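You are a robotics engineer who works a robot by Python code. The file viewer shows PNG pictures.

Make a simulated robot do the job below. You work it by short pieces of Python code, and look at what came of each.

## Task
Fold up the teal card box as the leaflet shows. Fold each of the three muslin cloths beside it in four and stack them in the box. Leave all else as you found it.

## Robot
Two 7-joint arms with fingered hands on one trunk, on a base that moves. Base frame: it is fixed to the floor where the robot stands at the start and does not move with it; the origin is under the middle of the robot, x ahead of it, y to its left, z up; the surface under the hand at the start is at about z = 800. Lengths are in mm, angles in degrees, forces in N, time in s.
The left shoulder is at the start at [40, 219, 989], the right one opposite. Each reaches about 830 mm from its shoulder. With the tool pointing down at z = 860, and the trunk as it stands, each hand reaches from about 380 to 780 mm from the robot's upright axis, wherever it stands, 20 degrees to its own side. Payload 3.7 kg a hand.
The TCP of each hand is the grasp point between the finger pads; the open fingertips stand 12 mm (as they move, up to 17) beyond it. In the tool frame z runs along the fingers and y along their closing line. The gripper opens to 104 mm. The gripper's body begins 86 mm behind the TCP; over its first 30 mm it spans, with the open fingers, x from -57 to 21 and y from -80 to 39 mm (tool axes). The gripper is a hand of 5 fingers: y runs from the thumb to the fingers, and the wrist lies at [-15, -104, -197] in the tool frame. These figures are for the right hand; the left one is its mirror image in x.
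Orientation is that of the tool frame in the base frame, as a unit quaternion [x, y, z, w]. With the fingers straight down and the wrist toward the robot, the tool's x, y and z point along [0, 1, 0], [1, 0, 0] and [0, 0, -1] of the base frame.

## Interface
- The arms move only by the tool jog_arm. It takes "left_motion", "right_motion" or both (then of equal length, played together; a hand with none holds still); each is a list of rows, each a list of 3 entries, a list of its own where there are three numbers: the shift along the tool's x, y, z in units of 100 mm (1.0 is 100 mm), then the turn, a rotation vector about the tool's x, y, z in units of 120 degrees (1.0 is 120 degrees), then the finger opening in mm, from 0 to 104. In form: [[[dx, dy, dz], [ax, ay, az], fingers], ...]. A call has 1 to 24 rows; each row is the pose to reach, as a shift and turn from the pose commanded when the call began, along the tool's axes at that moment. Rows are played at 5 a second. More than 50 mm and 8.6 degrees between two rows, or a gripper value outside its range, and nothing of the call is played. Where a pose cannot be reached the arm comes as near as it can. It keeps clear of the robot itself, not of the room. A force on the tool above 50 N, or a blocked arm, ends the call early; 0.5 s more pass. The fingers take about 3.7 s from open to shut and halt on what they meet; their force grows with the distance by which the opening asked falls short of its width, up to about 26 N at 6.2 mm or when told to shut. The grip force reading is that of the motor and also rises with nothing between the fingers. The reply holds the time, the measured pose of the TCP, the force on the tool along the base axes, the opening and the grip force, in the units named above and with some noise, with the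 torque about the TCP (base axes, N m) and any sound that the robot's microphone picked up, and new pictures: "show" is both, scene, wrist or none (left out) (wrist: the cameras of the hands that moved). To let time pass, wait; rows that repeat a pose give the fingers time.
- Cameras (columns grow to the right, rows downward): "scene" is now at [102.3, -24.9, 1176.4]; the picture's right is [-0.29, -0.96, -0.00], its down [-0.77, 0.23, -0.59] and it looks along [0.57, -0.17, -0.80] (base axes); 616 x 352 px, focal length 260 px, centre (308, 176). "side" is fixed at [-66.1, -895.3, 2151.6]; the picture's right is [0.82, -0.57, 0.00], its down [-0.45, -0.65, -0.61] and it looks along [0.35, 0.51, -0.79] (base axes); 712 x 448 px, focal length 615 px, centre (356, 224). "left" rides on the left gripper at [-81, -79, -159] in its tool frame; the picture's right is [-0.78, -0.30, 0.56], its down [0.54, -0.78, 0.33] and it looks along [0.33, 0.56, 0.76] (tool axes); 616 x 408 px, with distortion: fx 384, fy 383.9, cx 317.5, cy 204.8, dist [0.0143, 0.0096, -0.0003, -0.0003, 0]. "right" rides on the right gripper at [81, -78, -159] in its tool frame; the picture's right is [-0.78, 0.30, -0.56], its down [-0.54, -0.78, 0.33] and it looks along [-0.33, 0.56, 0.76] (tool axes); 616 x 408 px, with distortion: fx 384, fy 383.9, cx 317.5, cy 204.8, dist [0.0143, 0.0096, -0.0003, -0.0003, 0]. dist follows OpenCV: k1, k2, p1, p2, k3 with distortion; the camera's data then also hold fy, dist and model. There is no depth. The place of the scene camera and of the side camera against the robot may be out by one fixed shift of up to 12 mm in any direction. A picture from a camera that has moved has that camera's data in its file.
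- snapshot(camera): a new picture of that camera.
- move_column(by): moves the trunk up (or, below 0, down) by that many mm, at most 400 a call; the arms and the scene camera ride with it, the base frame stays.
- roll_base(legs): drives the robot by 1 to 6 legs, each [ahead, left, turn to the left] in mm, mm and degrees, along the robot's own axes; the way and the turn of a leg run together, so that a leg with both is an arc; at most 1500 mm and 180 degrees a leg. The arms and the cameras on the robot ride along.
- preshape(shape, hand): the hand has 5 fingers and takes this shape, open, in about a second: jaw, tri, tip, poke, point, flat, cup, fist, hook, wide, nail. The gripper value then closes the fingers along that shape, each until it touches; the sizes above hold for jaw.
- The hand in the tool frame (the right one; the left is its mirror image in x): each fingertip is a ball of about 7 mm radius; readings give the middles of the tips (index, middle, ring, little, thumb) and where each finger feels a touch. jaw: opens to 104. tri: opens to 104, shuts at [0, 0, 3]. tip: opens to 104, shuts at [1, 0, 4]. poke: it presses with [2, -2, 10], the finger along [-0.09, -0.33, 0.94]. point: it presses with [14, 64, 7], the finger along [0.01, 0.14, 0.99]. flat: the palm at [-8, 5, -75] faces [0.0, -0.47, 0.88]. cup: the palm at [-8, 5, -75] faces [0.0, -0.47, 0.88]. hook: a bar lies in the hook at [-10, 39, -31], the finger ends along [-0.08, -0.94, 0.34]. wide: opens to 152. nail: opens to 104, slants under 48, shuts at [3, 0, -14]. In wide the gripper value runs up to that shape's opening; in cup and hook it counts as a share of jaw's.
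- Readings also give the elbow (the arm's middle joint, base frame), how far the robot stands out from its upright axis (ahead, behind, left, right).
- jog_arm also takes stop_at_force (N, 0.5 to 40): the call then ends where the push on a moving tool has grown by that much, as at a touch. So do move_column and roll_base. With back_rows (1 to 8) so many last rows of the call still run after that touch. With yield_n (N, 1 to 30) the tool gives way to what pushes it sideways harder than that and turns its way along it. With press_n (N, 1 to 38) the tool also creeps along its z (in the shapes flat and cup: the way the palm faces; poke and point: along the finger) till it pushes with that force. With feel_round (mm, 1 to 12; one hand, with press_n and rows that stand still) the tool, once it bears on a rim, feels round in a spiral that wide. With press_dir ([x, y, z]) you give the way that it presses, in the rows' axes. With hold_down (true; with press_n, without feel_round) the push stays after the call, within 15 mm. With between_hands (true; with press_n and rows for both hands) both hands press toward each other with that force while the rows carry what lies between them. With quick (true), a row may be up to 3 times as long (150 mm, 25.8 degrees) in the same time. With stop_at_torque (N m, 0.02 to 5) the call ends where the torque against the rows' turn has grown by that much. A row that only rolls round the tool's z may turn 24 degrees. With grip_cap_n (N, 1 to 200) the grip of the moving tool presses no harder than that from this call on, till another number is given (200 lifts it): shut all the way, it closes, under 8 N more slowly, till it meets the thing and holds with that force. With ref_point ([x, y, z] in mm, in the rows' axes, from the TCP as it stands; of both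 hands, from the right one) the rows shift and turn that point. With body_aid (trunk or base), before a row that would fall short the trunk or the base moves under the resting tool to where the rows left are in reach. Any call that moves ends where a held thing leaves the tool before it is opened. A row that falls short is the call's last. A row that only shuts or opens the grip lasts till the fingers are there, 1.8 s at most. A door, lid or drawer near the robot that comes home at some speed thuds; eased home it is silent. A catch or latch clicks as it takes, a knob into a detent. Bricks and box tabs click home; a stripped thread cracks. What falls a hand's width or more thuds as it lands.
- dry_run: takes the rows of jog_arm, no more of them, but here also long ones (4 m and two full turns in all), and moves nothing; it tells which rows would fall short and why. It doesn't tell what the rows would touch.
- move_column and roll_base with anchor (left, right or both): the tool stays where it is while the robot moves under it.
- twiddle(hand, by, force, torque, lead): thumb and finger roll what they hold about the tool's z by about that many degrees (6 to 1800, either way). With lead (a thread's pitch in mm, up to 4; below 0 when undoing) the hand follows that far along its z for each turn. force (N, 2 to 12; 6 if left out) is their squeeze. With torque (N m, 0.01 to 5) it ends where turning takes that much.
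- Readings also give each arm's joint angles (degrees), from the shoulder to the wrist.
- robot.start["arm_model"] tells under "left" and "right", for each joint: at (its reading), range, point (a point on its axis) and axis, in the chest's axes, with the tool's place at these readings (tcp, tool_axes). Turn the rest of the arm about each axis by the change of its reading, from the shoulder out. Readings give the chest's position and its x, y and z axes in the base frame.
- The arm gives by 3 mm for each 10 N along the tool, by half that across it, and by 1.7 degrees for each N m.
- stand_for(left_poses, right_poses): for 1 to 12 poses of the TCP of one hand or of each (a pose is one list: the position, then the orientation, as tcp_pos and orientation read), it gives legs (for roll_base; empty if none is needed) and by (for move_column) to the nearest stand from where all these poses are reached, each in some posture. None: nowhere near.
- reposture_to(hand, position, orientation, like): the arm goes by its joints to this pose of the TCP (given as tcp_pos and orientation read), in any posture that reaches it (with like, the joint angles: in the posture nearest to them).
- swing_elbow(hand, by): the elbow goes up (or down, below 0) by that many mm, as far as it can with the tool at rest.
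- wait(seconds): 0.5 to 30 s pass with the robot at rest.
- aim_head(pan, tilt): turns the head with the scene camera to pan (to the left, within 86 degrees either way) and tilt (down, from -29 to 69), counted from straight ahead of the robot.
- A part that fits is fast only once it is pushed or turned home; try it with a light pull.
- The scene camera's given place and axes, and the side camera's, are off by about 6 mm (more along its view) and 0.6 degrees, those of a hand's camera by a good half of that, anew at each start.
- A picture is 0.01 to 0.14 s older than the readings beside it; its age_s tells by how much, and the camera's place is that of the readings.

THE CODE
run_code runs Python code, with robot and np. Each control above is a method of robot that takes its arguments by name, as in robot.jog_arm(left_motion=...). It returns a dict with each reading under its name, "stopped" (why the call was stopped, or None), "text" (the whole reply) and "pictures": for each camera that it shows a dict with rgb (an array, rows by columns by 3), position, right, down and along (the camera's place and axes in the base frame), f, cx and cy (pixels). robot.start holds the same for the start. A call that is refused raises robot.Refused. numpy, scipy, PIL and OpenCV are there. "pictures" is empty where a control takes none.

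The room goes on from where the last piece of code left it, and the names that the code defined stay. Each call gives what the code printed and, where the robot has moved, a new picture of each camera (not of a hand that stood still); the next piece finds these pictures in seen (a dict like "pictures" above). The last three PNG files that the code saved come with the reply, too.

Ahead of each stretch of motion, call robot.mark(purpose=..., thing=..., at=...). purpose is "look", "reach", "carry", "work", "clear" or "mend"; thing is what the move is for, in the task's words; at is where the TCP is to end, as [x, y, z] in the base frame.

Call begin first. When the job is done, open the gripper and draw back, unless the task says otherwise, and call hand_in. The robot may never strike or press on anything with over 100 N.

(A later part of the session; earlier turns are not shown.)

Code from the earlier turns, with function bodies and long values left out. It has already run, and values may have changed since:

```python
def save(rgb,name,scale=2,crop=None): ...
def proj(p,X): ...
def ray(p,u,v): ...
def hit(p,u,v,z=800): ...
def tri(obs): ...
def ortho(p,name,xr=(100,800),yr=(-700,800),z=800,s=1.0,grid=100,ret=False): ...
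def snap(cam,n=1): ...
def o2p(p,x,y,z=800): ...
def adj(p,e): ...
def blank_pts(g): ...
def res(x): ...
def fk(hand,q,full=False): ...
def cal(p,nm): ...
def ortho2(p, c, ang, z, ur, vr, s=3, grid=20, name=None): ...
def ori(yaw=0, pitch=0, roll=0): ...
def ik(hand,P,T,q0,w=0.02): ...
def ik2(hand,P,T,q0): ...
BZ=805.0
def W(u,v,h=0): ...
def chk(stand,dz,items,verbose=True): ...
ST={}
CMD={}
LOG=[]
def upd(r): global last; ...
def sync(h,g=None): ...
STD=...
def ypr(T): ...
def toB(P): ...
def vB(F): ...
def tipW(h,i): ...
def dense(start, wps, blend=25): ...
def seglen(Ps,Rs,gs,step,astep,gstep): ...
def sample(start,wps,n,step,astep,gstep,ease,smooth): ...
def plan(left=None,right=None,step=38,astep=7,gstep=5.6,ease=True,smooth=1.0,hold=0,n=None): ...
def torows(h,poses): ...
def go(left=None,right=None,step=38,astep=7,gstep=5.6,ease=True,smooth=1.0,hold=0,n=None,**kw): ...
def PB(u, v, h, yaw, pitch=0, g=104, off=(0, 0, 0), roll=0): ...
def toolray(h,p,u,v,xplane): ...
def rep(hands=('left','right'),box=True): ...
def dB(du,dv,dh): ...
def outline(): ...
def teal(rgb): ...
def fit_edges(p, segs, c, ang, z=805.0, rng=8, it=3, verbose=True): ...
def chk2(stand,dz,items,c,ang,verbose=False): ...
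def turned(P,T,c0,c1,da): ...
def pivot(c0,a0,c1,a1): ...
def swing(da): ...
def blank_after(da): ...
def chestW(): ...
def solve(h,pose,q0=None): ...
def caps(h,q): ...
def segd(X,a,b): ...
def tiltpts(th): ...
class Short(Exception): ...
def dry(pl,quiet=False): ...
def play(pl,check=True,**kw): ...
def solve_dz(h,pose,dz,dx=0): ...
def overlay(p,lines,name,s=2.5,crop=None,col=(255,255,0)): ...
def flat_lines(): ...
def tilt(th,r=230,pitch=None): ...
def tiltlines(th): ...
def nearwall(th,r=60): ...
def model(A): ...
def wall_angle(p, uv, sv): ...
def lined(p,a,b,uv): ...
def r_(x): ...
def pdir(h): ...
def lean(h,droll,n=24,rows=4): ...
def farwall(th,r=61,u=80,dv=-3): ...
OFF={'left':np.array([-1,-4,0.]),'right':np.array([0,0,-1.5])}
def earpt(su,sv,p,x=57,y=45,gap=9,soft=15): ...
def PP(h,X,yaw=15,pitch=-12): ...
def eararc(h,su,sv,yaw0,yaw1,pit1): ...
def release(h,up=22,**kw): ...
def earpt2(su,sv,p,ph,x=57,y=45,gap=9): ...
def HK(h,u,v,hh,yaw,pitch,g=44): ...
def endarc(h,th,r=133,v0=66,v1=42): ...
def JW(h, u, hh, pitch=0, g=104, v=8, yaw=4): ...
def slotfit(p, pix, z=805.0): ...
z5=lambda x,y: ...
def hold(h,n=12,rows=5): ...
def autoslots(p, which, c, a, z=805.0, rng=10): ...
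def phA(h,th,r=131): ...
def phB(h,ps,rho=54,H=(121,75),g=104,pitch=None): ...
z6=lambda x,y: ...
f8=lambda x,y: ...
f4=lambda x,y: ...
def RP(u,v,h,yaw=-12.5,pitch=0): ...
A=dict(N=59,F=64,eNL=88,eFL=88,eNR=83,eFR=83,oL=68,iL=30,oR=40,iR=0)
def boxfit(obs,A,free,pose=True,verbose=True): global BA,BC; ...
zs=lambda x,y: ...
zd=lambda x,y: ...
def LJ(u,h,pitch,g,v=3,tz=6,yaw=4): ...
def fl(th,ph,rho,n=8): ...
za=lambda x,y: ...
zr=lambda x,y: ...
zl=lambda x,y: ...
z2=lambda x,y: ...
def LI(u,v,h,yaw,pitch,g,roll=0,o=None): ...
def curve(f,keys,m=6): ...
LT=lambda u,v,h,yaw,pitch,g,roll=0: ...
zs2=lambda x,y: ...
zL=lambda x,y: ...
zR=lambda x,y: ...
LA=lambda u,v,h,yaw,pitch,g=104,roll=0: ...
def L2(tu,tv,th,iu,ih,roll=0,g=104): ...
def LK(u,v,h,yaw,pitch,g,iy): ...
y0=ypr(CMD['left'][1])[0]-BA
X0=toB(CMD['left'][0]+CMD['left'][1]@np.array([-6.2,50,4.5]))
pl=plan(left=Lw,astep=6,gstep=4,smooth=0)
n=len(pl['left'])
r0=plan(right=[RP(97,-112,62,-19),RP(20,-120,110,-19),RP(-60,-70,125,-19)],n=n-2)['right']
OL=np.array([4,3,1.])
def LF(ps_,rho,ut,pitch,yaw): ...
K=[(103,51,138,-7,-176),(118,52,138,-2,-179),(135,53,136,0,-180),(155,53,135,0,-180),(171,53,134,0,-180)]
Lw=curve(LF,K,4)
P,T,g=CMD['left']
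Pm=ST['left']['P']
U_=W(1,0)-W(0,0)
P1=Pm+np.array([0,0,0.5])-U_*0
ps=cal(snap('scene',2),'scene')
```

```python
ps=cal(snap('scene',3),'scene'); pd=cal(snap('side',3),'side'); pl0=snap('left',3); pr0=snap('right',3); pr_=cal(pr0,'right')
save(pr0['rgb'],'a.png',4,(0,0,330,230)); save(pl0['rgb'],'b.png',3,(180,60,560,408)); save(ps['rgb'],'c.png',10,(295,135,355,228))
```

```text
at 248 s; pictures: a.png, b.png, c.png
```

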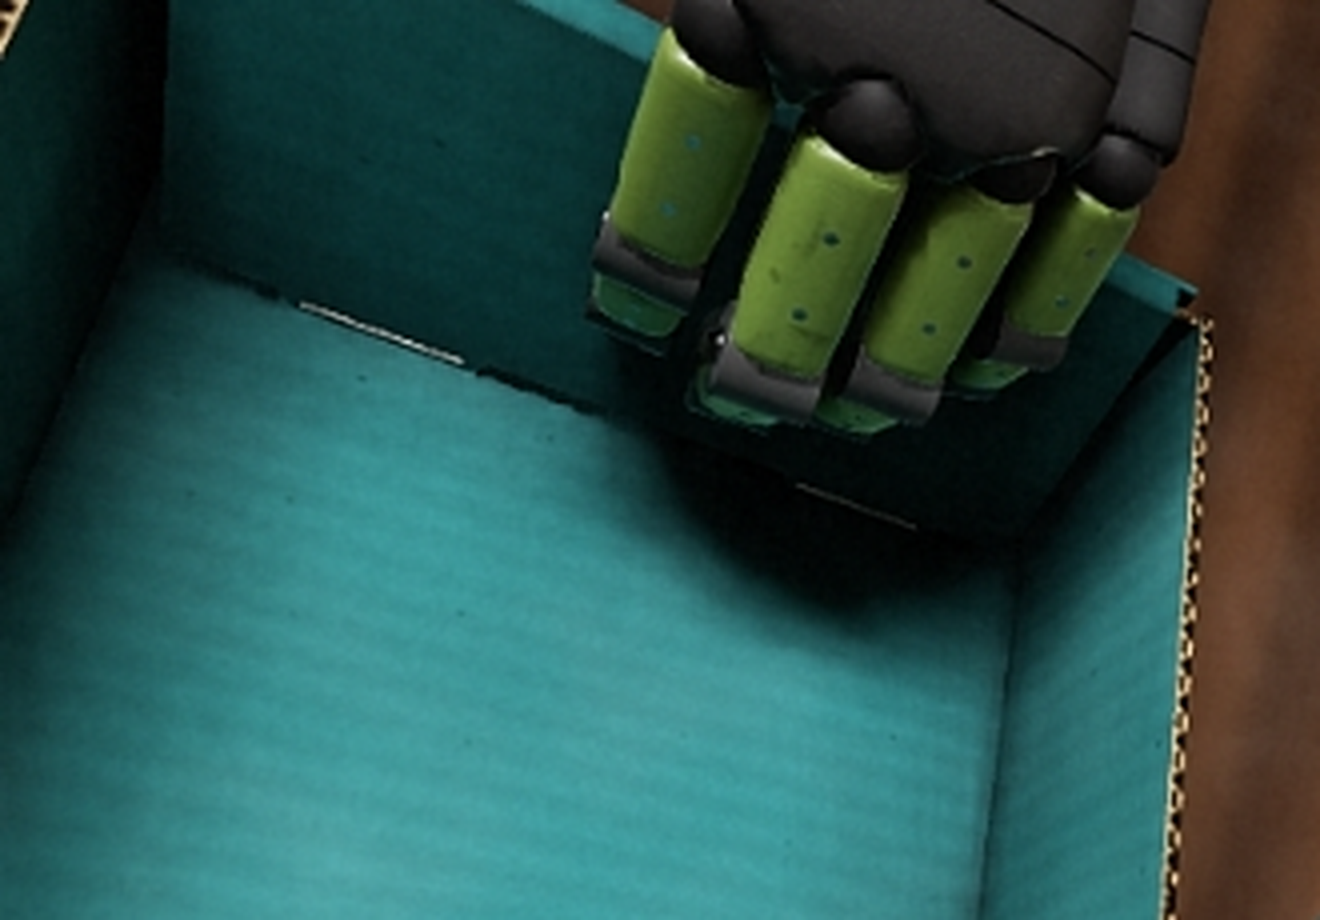

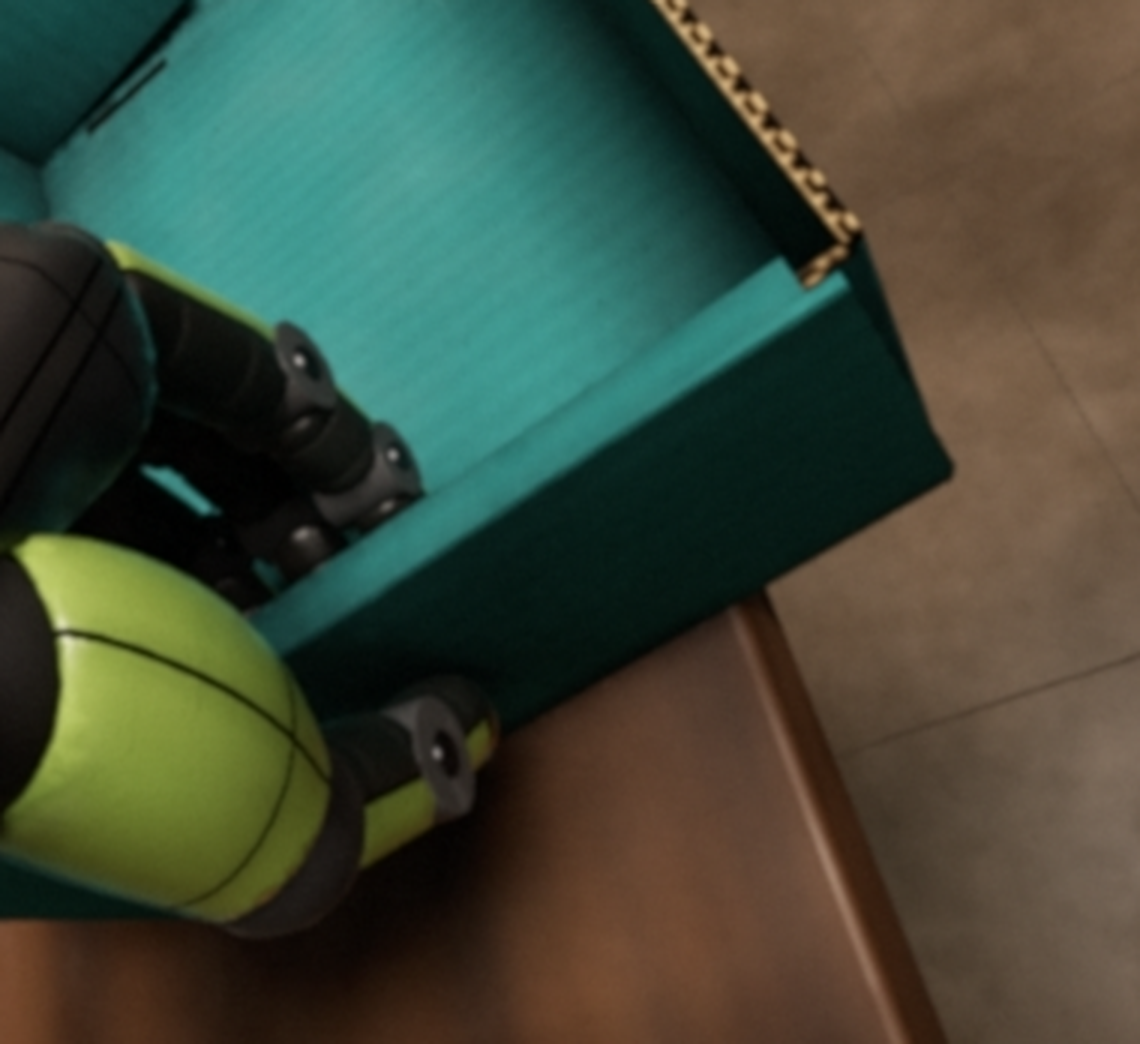

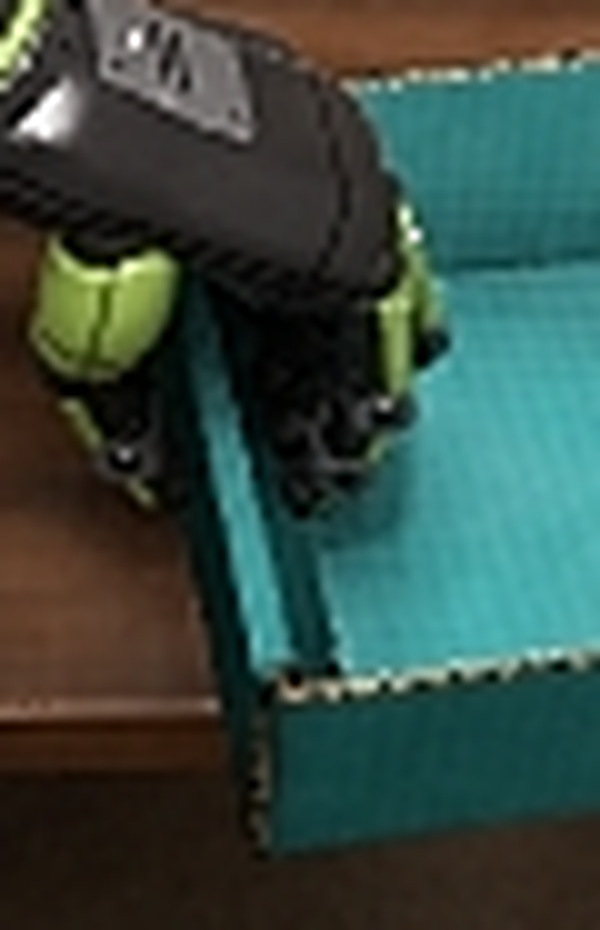

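```python
P,T,g=CMD['left']; piv=np.array([0,-8.5,1.1]); Xp=P+T@piv; y_,p_,r_=ypr(T)
def tilt(pt,up=0,out=0,g=0):
    T2=ori(y_,pt,0); return (Xp+np.array([0,0,up])+U_*out-T2@piv,T2,g)
go(left=[tilt(4,1.5,0.5),tilt(9,2,1)],astep=2,smooth=0,hold=3,grip_cap_n=200); rep(); print(ST['left']['tips'])
pr0=snap('right',2); save(pr0['rgb'],'a.png',4,(0,0,330,230))
```

```text
t 250.3 | stopped:  | left_mean force: [-0.1, -0.11, 0.08] / left_touch: [[-5.0, 9.0, 3.3], [10.3, 8.5, 0.5], [27.0, 7.0, -1.7], -, [-0.3, 0.3, 1.3]] / right_mean force: [0.1, -0.5, -0.02]
 L P[240.8 -30.1 840.8] ypr[-76.7   8.9  -0.3] g13.6 gf26.2 | box: idx[101.6  -1.1  35.5] th[119.7  -3.9  35.1] F[-0.1  0.   0.1]
 R P[ 346.2 -183.   939. ] ypr[84.3 -0.7 -0. ] g0.0 gf0.0 | box: idx[-55.7 -71.2 130.6] th[-58.2 -65.6 175.3] F[-0.4 -0.1 -0.1]
[[ -3.4  13.2   2.4]
 [ 11.3  12.9   2. ]
 [ 27.2  13.5  -1.3]
 [ 42.2  12.8 -13.2]
 [ -0.6  -4.7   0. ]]
at 250 s; pictures: scene, left, side, a.png
```

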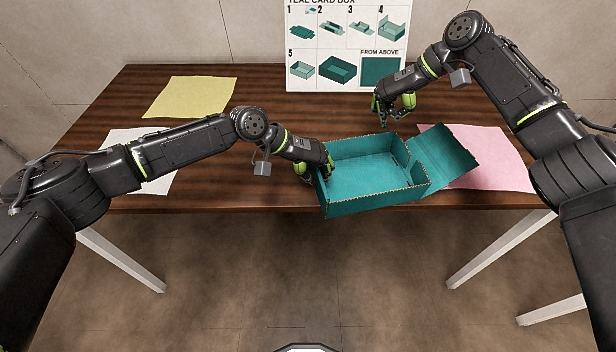

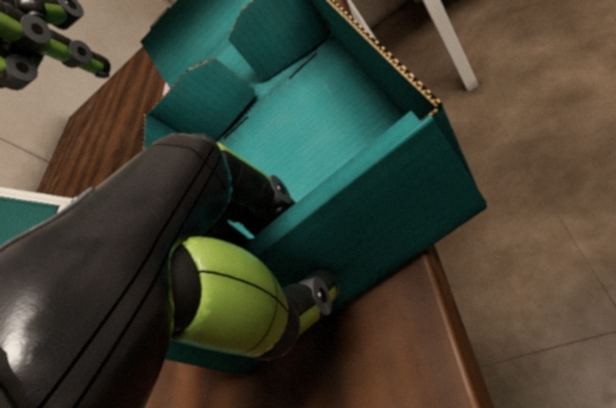

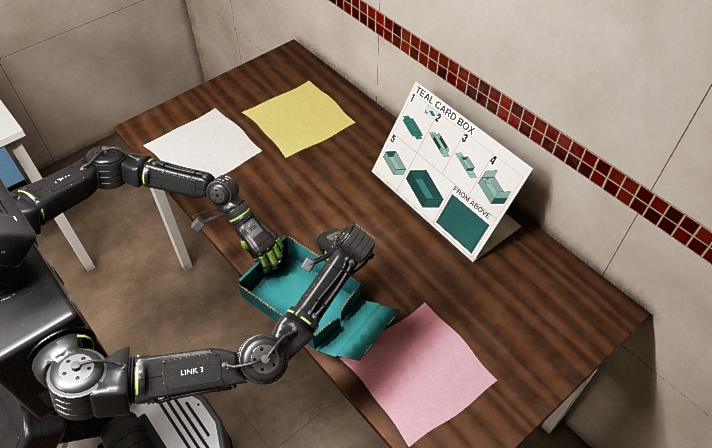

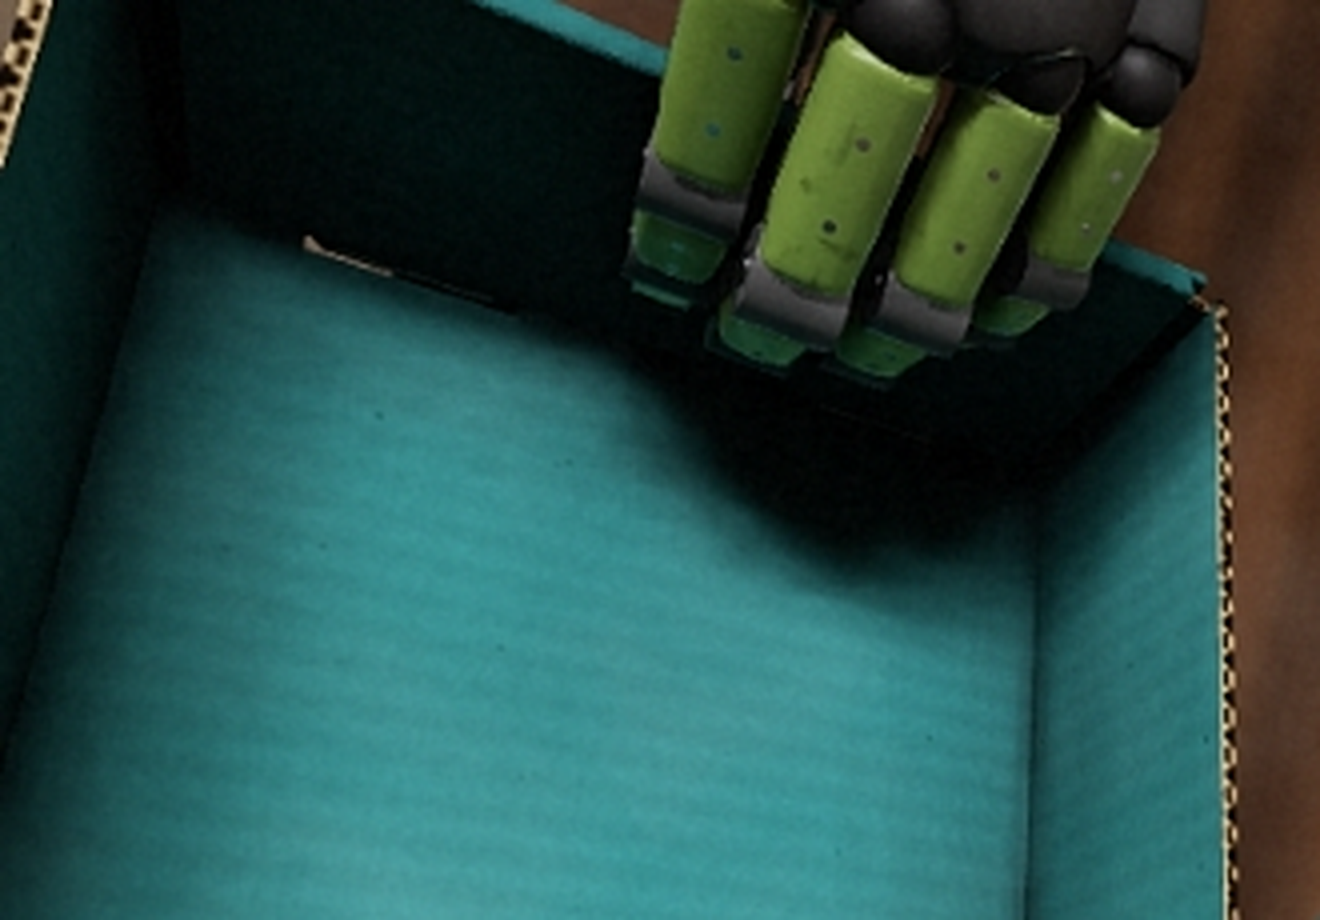

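```python
P,T,g=CMD['left']; piv=np.array([0,4,1.5]); Xp=P+T@piv
go(left=[tilt(3,-1),tilt(-3,-4),tilt(-5,-6.5)],astep=2.5,step=2,smooth=0,hold=3); rep(); print(ST['left']['tips'])
pr0=snap('right',2); save(pr0['rgb'],'a.png',4,(0,0,330,230)); print(last['text'])
```

```text
t 252.5 | stopped:  | left_mean force: [0.26, 0.31, 6.76] / left_touch: [[-9.6, 6.7, 4.5], [10.3, 6.4, 1.6], [26.5, 5.2, -0.9], -, [-2.1, -2.5, 1.5]] / right_mean force: [0.1, -0.44, -0.11]
 L P[241.4 -31.9 840. ] ypr[-76.7  -4.8   0.1] g9.9 gf26.1 | box: idx[102.2   5.1  31.7] th[121.3  -3.1  34.1] F[ 0.4 -0.4  6.6]
 R P[ 345.9 -182.8  939.1] ypr[84.4 -0.7 -0. ] g0.0 gf0.1 | box: idx[-55.4 -70.9 130.7] th[-57.9 -65.4 175.4] F[-0.5  0.  -0.2]
[[ -9.8  11.1   2.4]
 [  9.7  10.2   0.4]
 [ 26.9  10.   -1. ]
 [ 42.4  11.  -13.3]
 [ -1.5  -8.1   1.6]]
t: 252.5
left_tcp_pos: [241.4, -31.9, 840.0]
left_orientation: [0.992, 0.116, -0.004, -0.042]
left_force: [0.3, 0.5, 6.6]
left_mean force: [0.26, 0.31, 6.76]
left_torque: [-0.16, -0.04, 0.07]
left_grip_width: 9.9
left_gripper_force: 26.1
left_shape: jaw
left_fingertips: [[-9.8, 11.1, 2.4], [9.7, 10.2, 0.4], [26.9, 10.0, -1.0], [42.4, 11.0, -13.3], [-1.5, -8.1, 1.6]]
left_touch: [[-9.6, 6.7, 4.5], [10.3, 6.4, 1.6], [26.5, 5.2, -0.9], -, [-2.1, -2.5, 1.5]]
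left_joint angles: [79.4, 17.0, -90.2, 73.9, 96.5, -55.1, -30.1]
left_elbow: [38.0, 274.1, 1081.1]
right_tcp_pos: [345.9, -182.8, 939.1]
right_orientation: [0.049, 0.999, -0.006, 0.0]
right_force: [0.1, -0.5, -0.2]
right_mean force: [0.1, -0.44, -0.11]
right_torque: [0.06, 0.03, 0.0]
right_grip_width: 0.0
right_gripper_force: 0.1
right_shape: poke
right_fingertips: [[2.2, 1.4, 3.4], [-8.3, -4.1, -46.6], [-25.6, -6.9, -55.3], [-36.6, -8.6, -60.9], [6.6, -3.3, -41.3]]
right_joint angles: [76.9, 29.0, -57.2, 52.0, 95.9, -84.7, -60.4]
right_elbow: [73.9, -375.8, 1084.2]
left joints allow a turn about the tool's z of: [50.0, -170.0]
trunk travel left (down, up): [-375.0, 97.0]
robot x, y, heading: [-278.5, -48.9, 5.0]
stands out: [680.0, 360.0, 360.0, 430.0]
chest position: [-274.5, -49.1, 1137.3]
chest axes: [[0.9959, 0.0903, -0.0026], [-0.0903, 0.9959, 0.0007], [0.0027, -0.0005, 1.0]]
head pan, tilt: [0.0, 50.0]
at 253 s; pictures: scene, left, side, a.png
```

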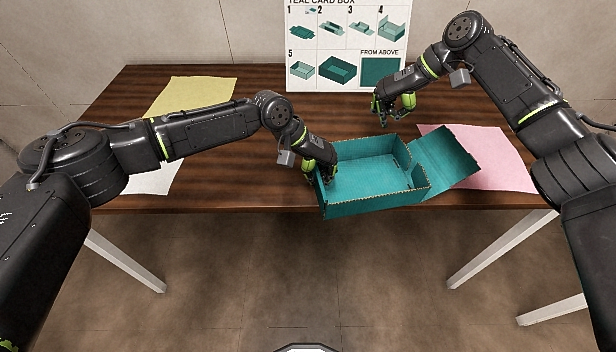

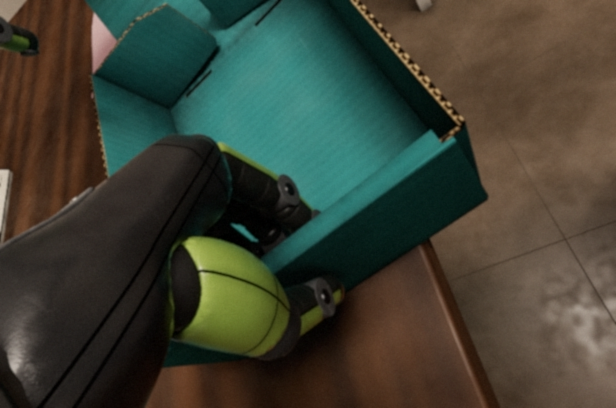

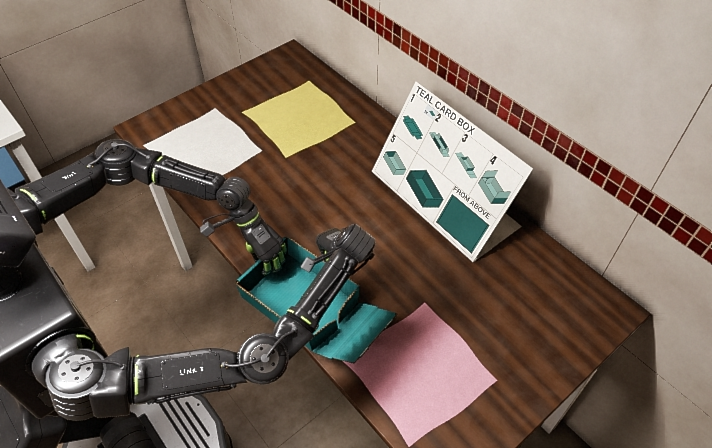

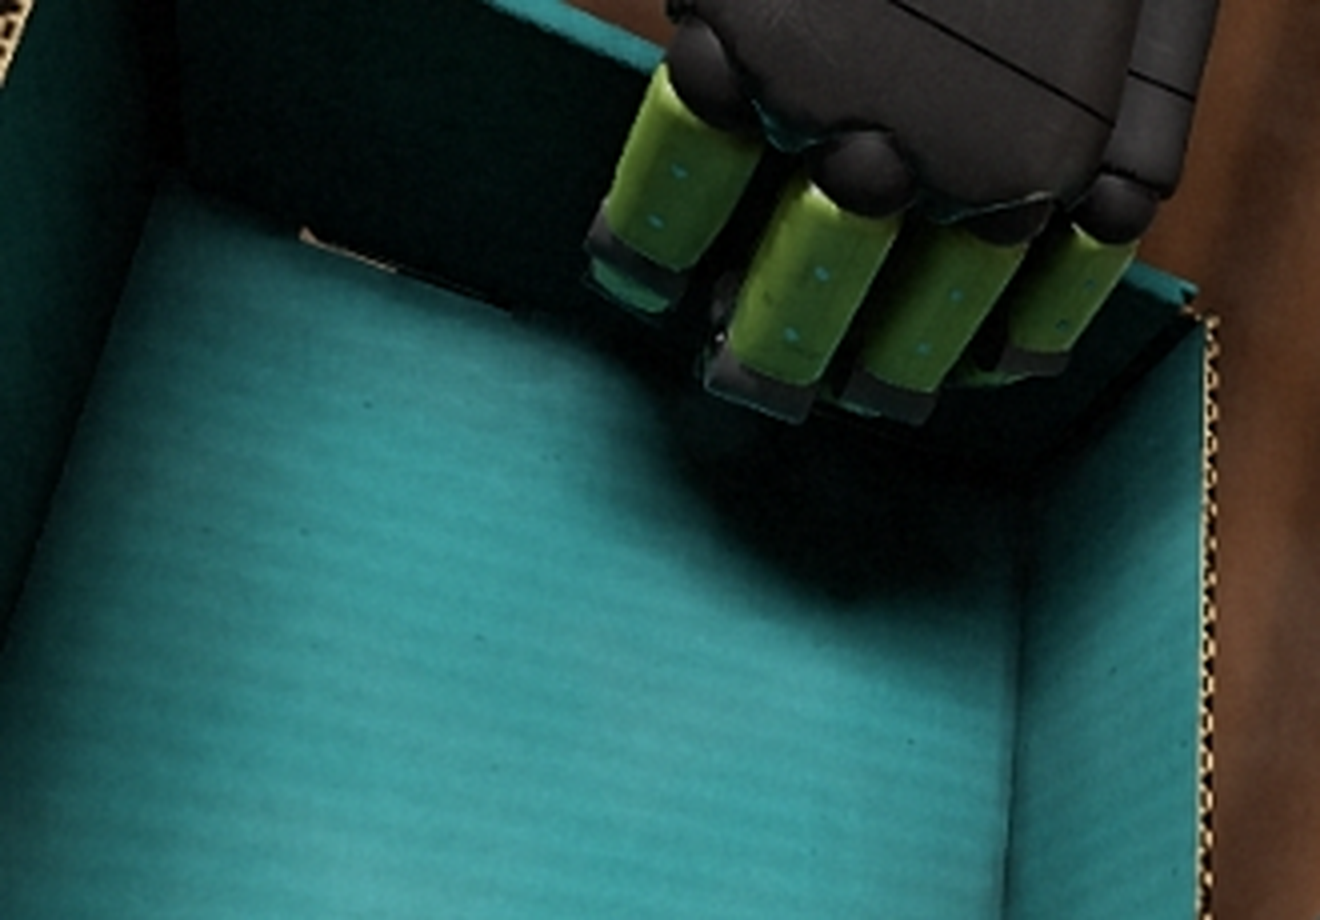

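```python
for t in LOG[-8:]:
    print([l for l in t.split('\n') if l.startswith('t:') or 'sound' in l or 'click' in l or 'heard' in l])
print(STD); print(last.keys())
ps=cal(snap('scene',3),'scene'); pd=cal(snap('side',3),'side'); pr0=snap('right',6); pl0=snap('left',3)
def bright(im,gam=0.55): return (255*(np.asarray(im)/255.)**gam).astype(np.uint8)
save(bright(pr0['rgb']),'a.png',5,(20,0,310,160)); overlay(ps,list(model(A).values()),'b.png',5,(220,80,500,260)); save(bright(pl0['rgb'],.7),'c.png',3,(180,60,560,408))
```

```text
['t: 227.2']
['t: 230.5']
['t: 234.0']
['t: 242.4']
['t: 245.8']
['t: 248.1']
['t: 250.3']
['t: 252.5']
('t:', 'left_tcp', 'left_ori', 'left_force', 'left_torque', 'left_grip', 'left_shape', 'left_fingertips', 'left_joint', 'left_elbow', 'right_tcp', 'right_ori', 'right_force', 'right_torque', 'right_grip', 'right_shape', 'right_fingertips', 'right_joint', 'right_elbow', 'trunk travel', 'robot x', 'stands out', 'chest', 'head pan')
dict_keys(['stopped', 'text', 't', 'left_tcp_pos', 'left_orientation', 'left_force', 'left_mean force', 'left_torque', 'left_grip_width', 'left_gripper_force', 'left_shape', 'left_fingertips', 'left_touch', 'left_joint angles', 'left_elbow', 'right_tcp_pos', 'right_orientation', 'right_force', 'right_mean force', 'right_torque', 'right_grip_width', 'right_gripper_force', 'right_shape', 'right_fingertips', 'right_joint angles', 'right_elbow', "left joints allow a turn about the tool's z of", 'trunk travel left (down, up)', 'robot x, y, heading', 'stands out', 'chest position', 'chest axes', 'head pan, tilt', 'pictures'])
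at 253 s; pictures: a.png, b.png, c.png
```

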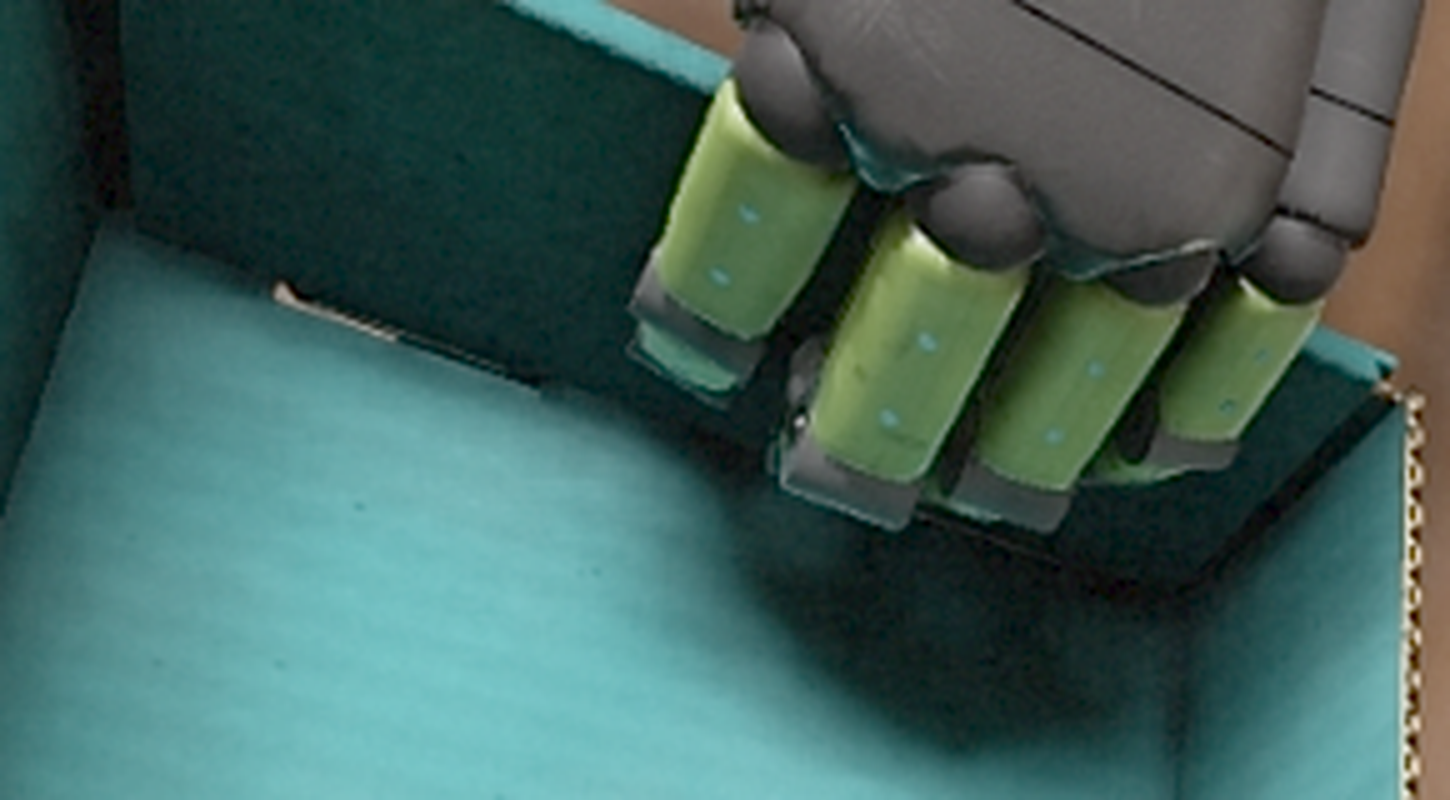

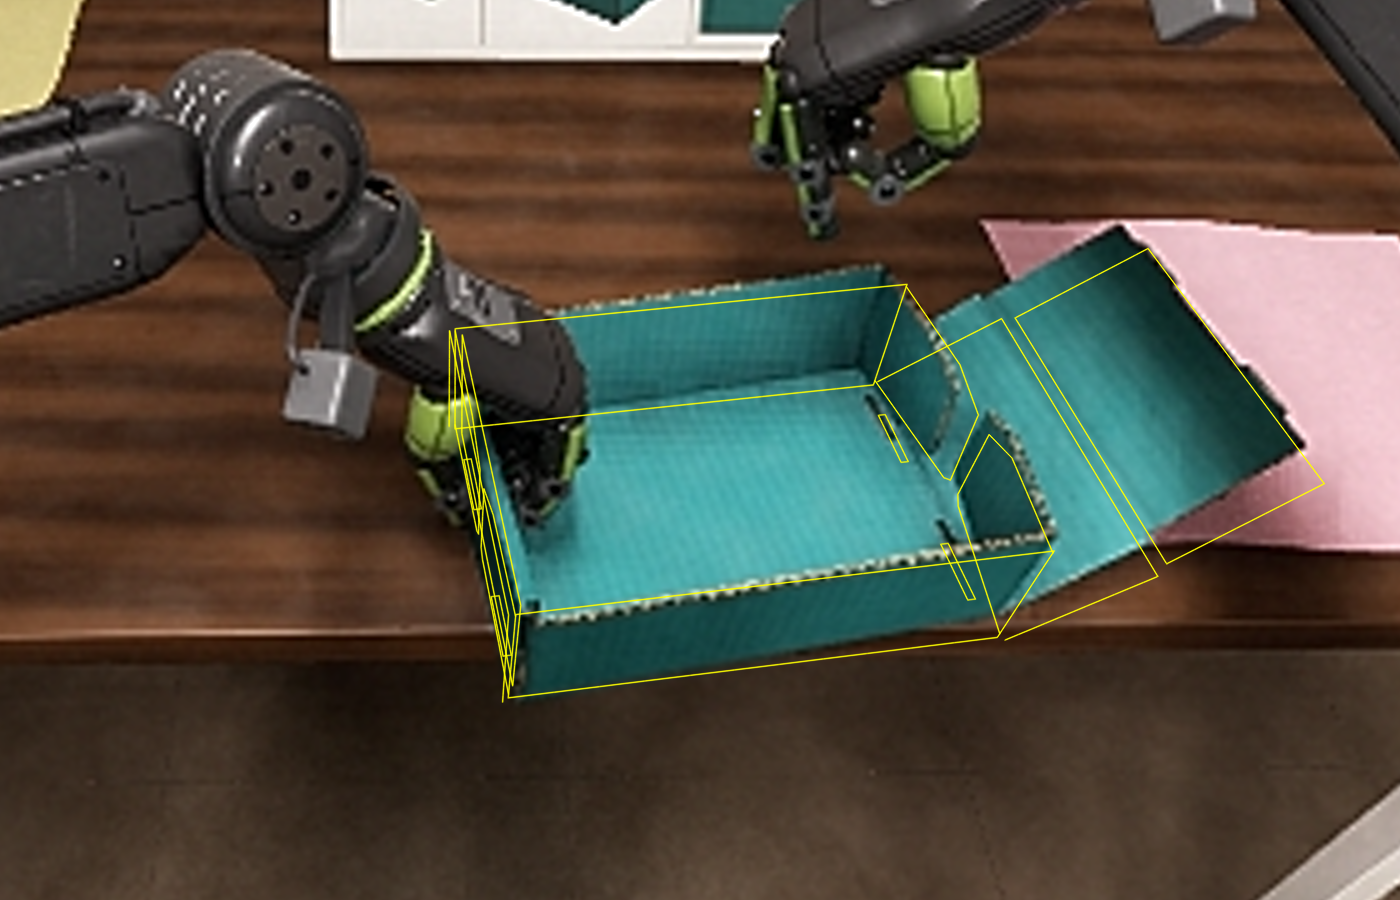

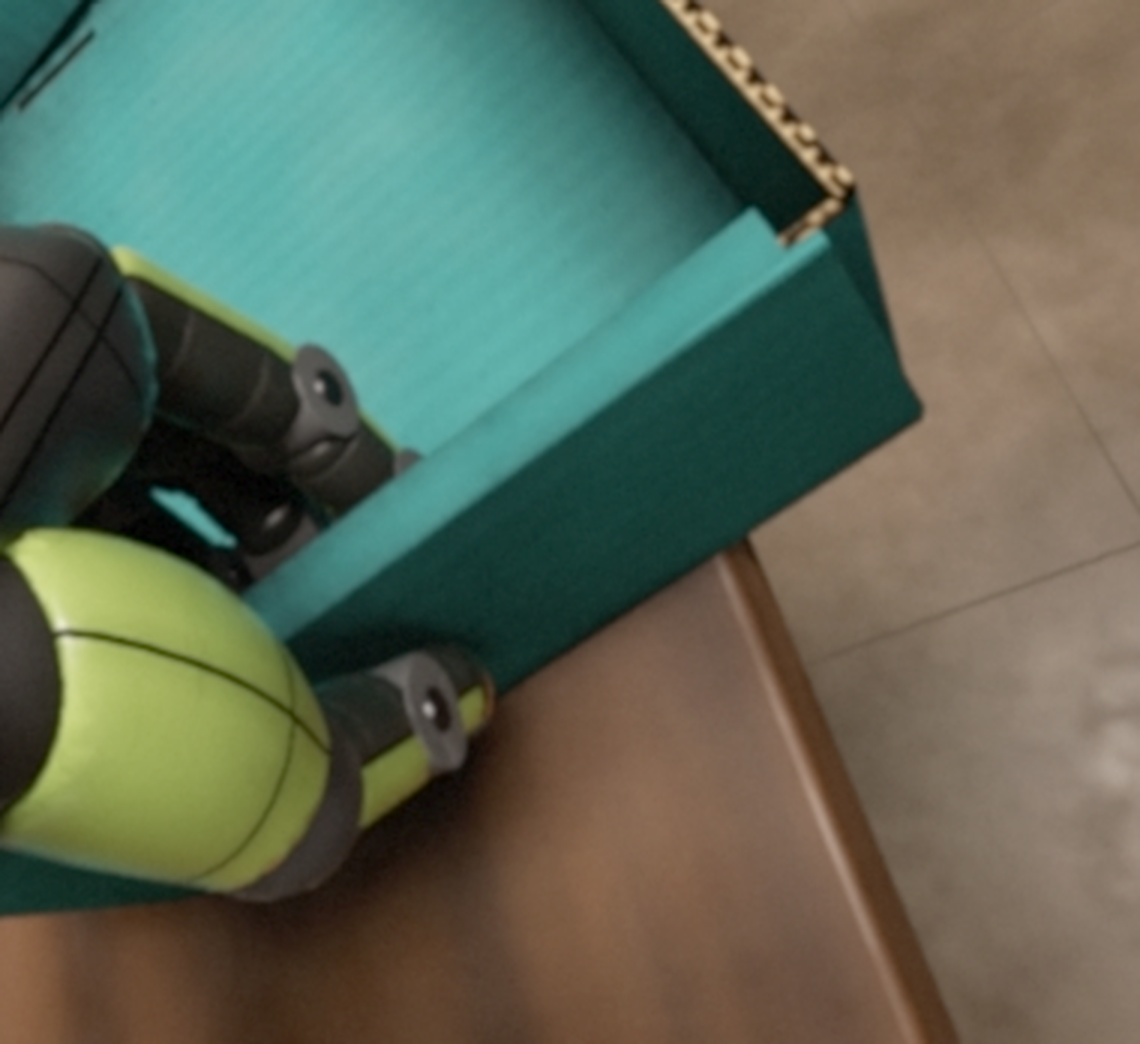

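```python
P,T,g=CMD['left']
go(left=[(P+[0,0,-3],T,0)],n=3,hold=4,grip_cap_n=10); rep(); print(ST['left']['tips'])
pr0=snap('right',4); save(bright(pr0['rgb']),'a.png',5,(20,0,310,160))
```

```text
t 254.0 | stopped:  | left_mean force: [-2.87, -0.25, 9.16] / left_touch: [[-5.1, 5.8, 3.2], [10.2, 4.8, 1.7], -, -, [0.2, -4.2, 1.8]] / right_mean force: [0.3, -0.46, -0.13] / heard: click, click
 L P[240.6 -32.8 836.7] ypr[-76.7  -5.    0. ] g13.3 gf10.2 | box: idx[102.    2.2  28.3] th[121.7  -2.5  30.1] F[0.6 2.4 8.5]
 R P[ 345.7 -182.9  939.3] ypr[84.4 -0.6 -0.1] g0.0 gf0.0 | box: idx[-55.4 -70.7 130.9] th[-58.  -65.1 175.6] F[-0.5 -0.4 -0.1]
[[ -6.   10.7   2.5]
 [ 10.8  11.7   2.4]
 [ 26.8  10.8   0. ]
 [ 42.4  11.  -13.3]
 [ -1.1  -9.1   2.4]]
at 254 s; pictures: scene, left, side, a.png
```

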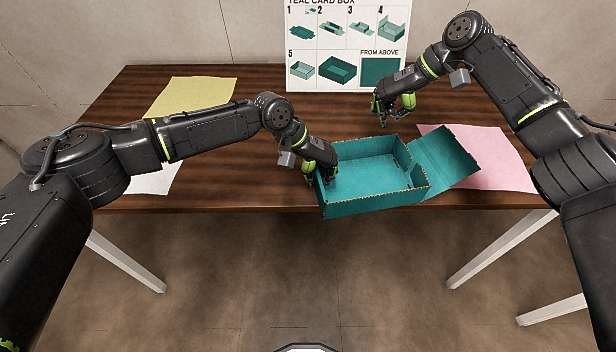

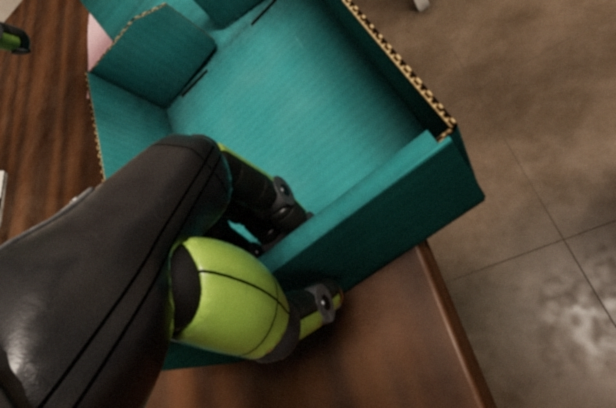

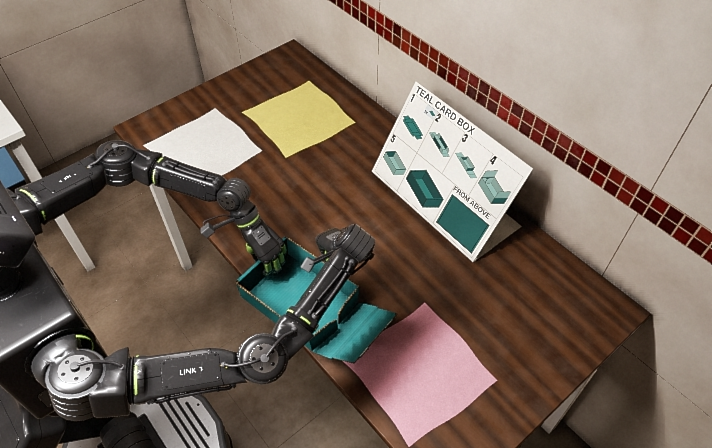

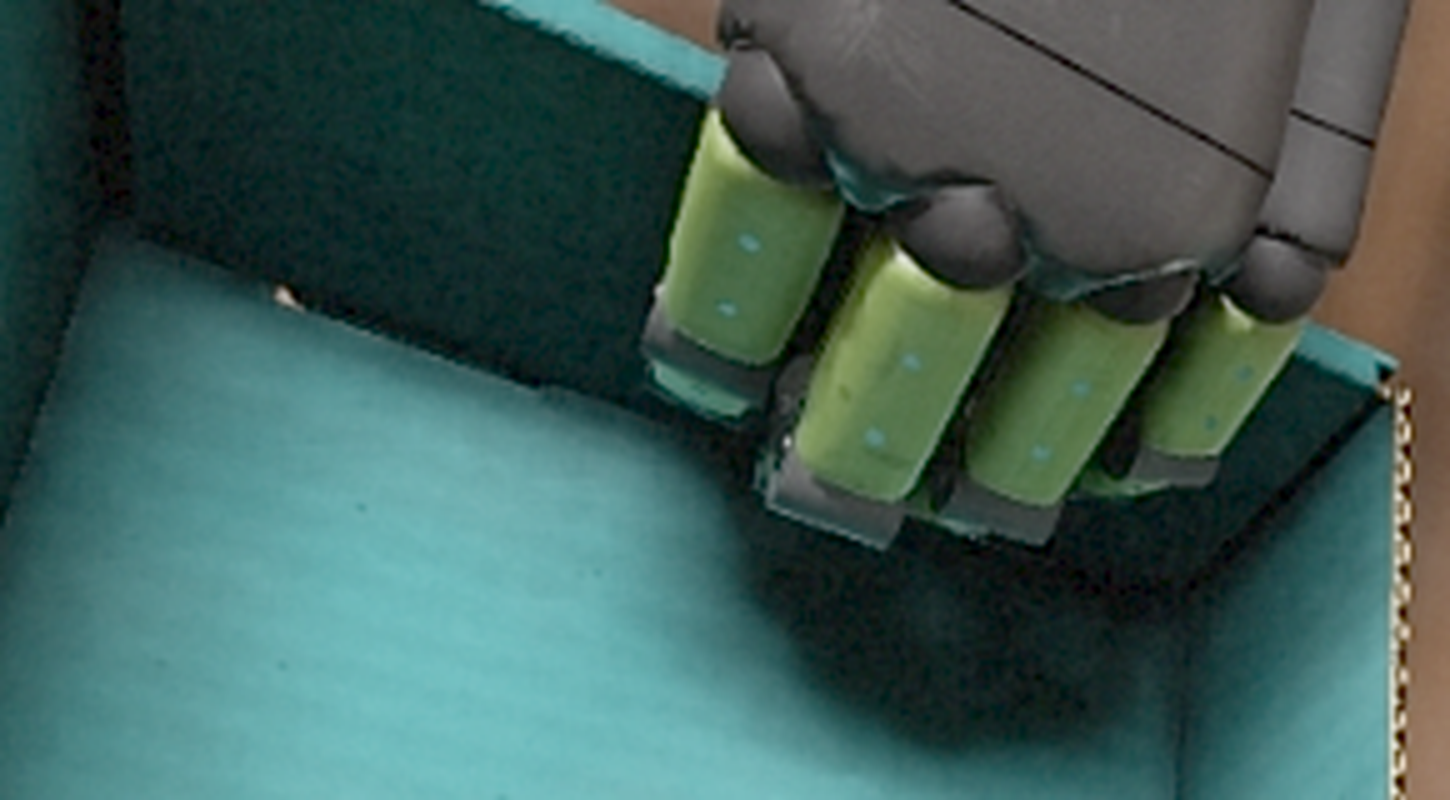

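```python
ps=cal(snap('scene',3),'scene')
c,a=slotfit(ps,autoslots(ps,[(-1,1),(-1,-1)],W(0,-6)[:2],106,rng=8))
A.update(N=87,F=87,iL=180,oR=35,iR=4)
obs=[(ps,zs2(876,408),'s-1-1','c'),(ps,zs2(885,266),'F',2),(ps,zs2(1052,534),'N',2),(ps,zs2(858,368),'F',3),(ps,zs2(1122,226),'iR',2),(ps,zs2(1306,444),'iR',1),(ps,zs2(527,622),'N',1),(ps,zs2(514,699),'oL',0)]
BC=np.array([268,-141.]);BA=106; boxfit(obs,A,['N','F','oR'])
overlay(ps,list(model(A).values()),'a.png',5,(220,80,500,260))
P,T,g=CMD['left']; print(P,ST['left']['P'],toB(ST['left']['P']),ypr(T)[0]-BA)
```

```text
slotfit [ 270.2 -142.6] 106.32 res 0.5
BC [ 270.1 -141.3] BA 106.19 {'N': 83.4, 'F': 87.1, 'oR': 33.8} res [6.4 0.8 1.4 1.6 1.5 2.  1.2 1.1]
[239.6 -31.8 834.1] [240.6 -32.8 836.7] [112.5  -1.9  31.7] -183.19277163759475
at 254 s; pictures: a.png
```

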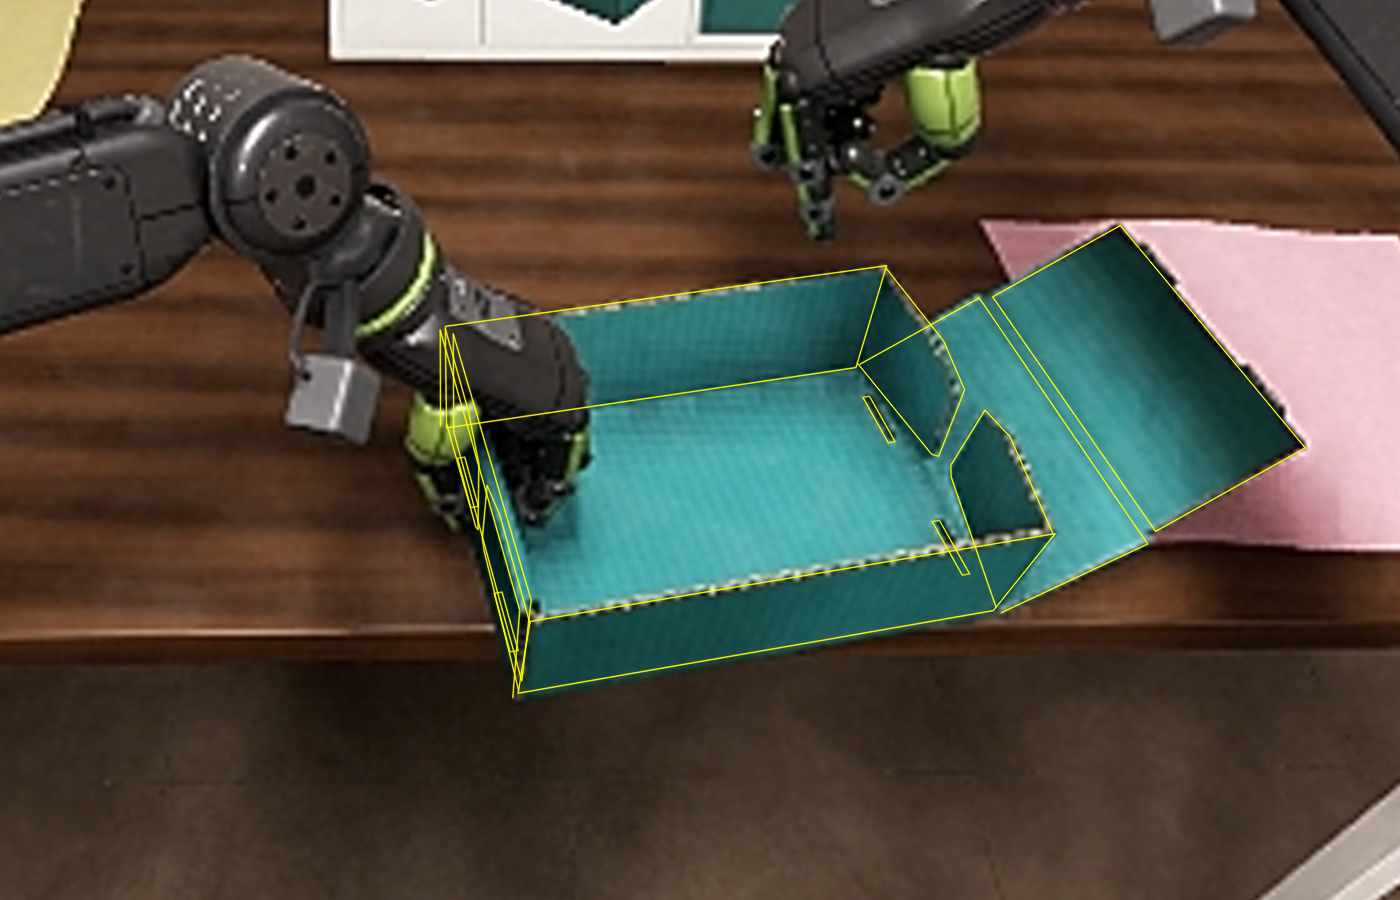

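```python
rel=toB(ST['left']['P']); yrel=ypr(CMD['left'][1])[0]-BA; oldB=(BC.copy(),BA)
def Lbox(cx,cy,a,dz):
    c,s=np.cos(np.radians(a)),np.sin(np.radians(a))
    return (np.array([cx+c*rel[0]-s*rel[1],cy+s*rel[0]+c*rel[1],BZ+rel[2]+dz]),ori(a+yrel,-5,0),0)
BC=np.array([312.,-45.]); BA=95.5
OFF['right']=np.array([0,0,-1.5])
def RJ(u,h,pitch,g,v=6,yaw=-2): return PB(-u+OFF['right'][0],v+OFF['right'][1],h+OFF['right'][2],yaw,pitch,g,(6,7+g/2,3.5))
Lw=curve(Lbox,[(*oldB[0],oldB[1],0.5),(*oldB[0],oldB[1],0.6),(312,-45,95.5,0.6),(312,-45,95.5,-1)],3)
Rw=[RJ(215,135,8,104),RJ(268,112,12,104),RJ(262,78,15,104)]
print([solve('left',Lw[-1])],[solve('right',q) for q in Rw+[RJ(60,100,5,60),RJ(108,22,9,0),RJ(108,22,-5,0)]])
```

```text
[(array([ 77.4,  14.2, -81.8,  44.7, 107.6, -71.4, -69.1]), np.float64(0.005431656213388636))] [(array([  80.2,   32.1,  -52.4,   23.5,  102. , -101. ,  -94.7]), np.float64(0.009452866470656804)), (array([  78.3,   33.6,  -44.4,   15. ,   96.3, -101.9, -105. ]), np.float64(17.515495904669972)), (array([  73.5,   33.3,  -41.2,   15. ,   97. ,  -99.4, -107.5]), np.float64(21.870641378201007)), (array([ 70.8,  27.1, -55.4,  54.3,  99.9, -83.3, -67.9]), np.float64(0.0003612402862690448)), (array([ 63.9,  25.9, -53.3,  45.1, 101.9, -80. , -81. ]), np.float64(0.0014398152837374254)), (array([ 68.3,  24.8, -61.4,  50.2,  92.9, -79.8, -70.6]), np.float64(0.0005111675954085634))]
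at 254 s; pictures: none, as the robot has not moved
```

```python
for cx,cy in((312,-45),(300,-25),(300,0)):
    BC=np.array([cx,cy],float)
    print(cx,cy,'L',solve('left',Lbox(cx,cy,95.5,0))[0][3].round(),[ (yw,[(int(solve('right',q)[0][3]),int(solve('right',q)[1])) for q in [RJ(268,112,12,104,yaw=yw),RJ(262,78,15,104,yaw=yw),RJ(200,110,12,104,yaw=yw)]]) for yw in(-2,-10,-18)])
```

```text
312 -45 L 45.0 [(-2, [(15, 17), (15, 21), (21, 0)]), (-10, [(15, 0), (15, 4), (43, 0)]), (-18, [(41, 0), (37, 0), (57, 0)])]
300 -25 L 51.0 [(-2, [(15, 4), (15, 9), (38, 0)]), (-10, [(36, 0), (31, 0), (53, 0)]), (-18, [(51, 0), (49, 0), (65, 0)])]
300 0 L 51.0 [(-2, [(18, 0), (15, 3), (42, 0)]), (-10, [(42, 0), (38, 0), (56, 0)]), (-18, [(56, 0), (54, 0), (67, 0)])]
at 254 s; pictures: none, as the robot has not moved
```

```python
BC=np.array([305.,-20.]); BA=95.5
robot.mark(purpose='reach',thing='teal card box: right end wall',at=[float(x) for x in RJ(258,78,15,104,yaw=-14)[0]])
keep=CMD['left']; upd(robot.preshape(shape='jaw',hand='right')); CMD['right']=(CMD['right'][0],CMD['right'][1],104); rep()
Lw=curve(Lbox,[(*oldB[0],oldB[1],0.5),(*oldB[0],oldB[1],0.6),(305,-20,95.5,0.6),(305,-20,95.5,-1)],3)
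Rw=[RJ(235,138,8,104,yaw=-14),RJ(266,115,13,104,yaw=-14),RJ(262,80,15,104,yaw=-14)]
robot.mark(purpose='carry',thing='teal card box (back from the table edge)',at=[float(x) for x in Lw[-1][0]])
pl=plan(left=Lw,step=16,astep=3); n=len(pl['left']); r0=plan(right=Rw,n=n+3)['right']; pl['right']=r0; pl['left']+=[pl['left'][-1]]*3
for a,b in zip(pl['left'],pl['right']): print(a[0],toB(b[0]+b[1]@np.array([6,59,3.5])))
print(dry(pl))
```

```text
t 254.9 | stopped:  | left_touch: [[-6.2, 5.6, 3.3], [10.1, 4.5, 2.2], -, -, [0.5, -4.0, 1.0]]
 L P[240.6 -32.8 836.6] ypr[-76.7  -5.    0. ] g13.3 gf10.2 | box: idx[-17.7  69.8  28.2] th[ 2.5 67.7 30. ] F[-0.2  2.4  8.5]
 R P[ 345.7 -183.1  939.1] ypr[84.4 -0.7 -0. ] g93.8 gf0.1 | box: idx[-111.8  -30.2  128.5] th[-221.1  -13.8  131.7] F[-0.6 -0.2 -0.1]
[243.  -26.8 836.8] [-118.3  -28.2  130.5]
[249.2 -13.2 837.3] [-134.9  -23.4  131.4]
[255.5   1.1 837.3] [-151.6  -18.5  132.2]
[261.8  15.4 837.3] [-168.3  -13.6  133.1]
[268.1  29.6 837.3] [-185.    -8.7  133.9]
[274.4  43.8 837.3] [-201.6   -3.9  134.6]
[280.8  58.1 837.3] [-217.6    0.   133.2]
[287.2  72.3 837.3] [-232.8    2.8  129.4]
[293.5  86.3 837.1] [-245.6    4.9  123.6]
[296.2  92.1 835.7] [-254.6    5.9  114.4]
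[296.2  92.1 835.7] [-262.4    6.   102.2]
[296.2  92.1 835.7] [-262.9    6.    86.7]
[296.2  92.1 835.7] [-262.     6.    78.5]
dry: every row is in reach
True
at 255 s; pictures: scene, right, side
```

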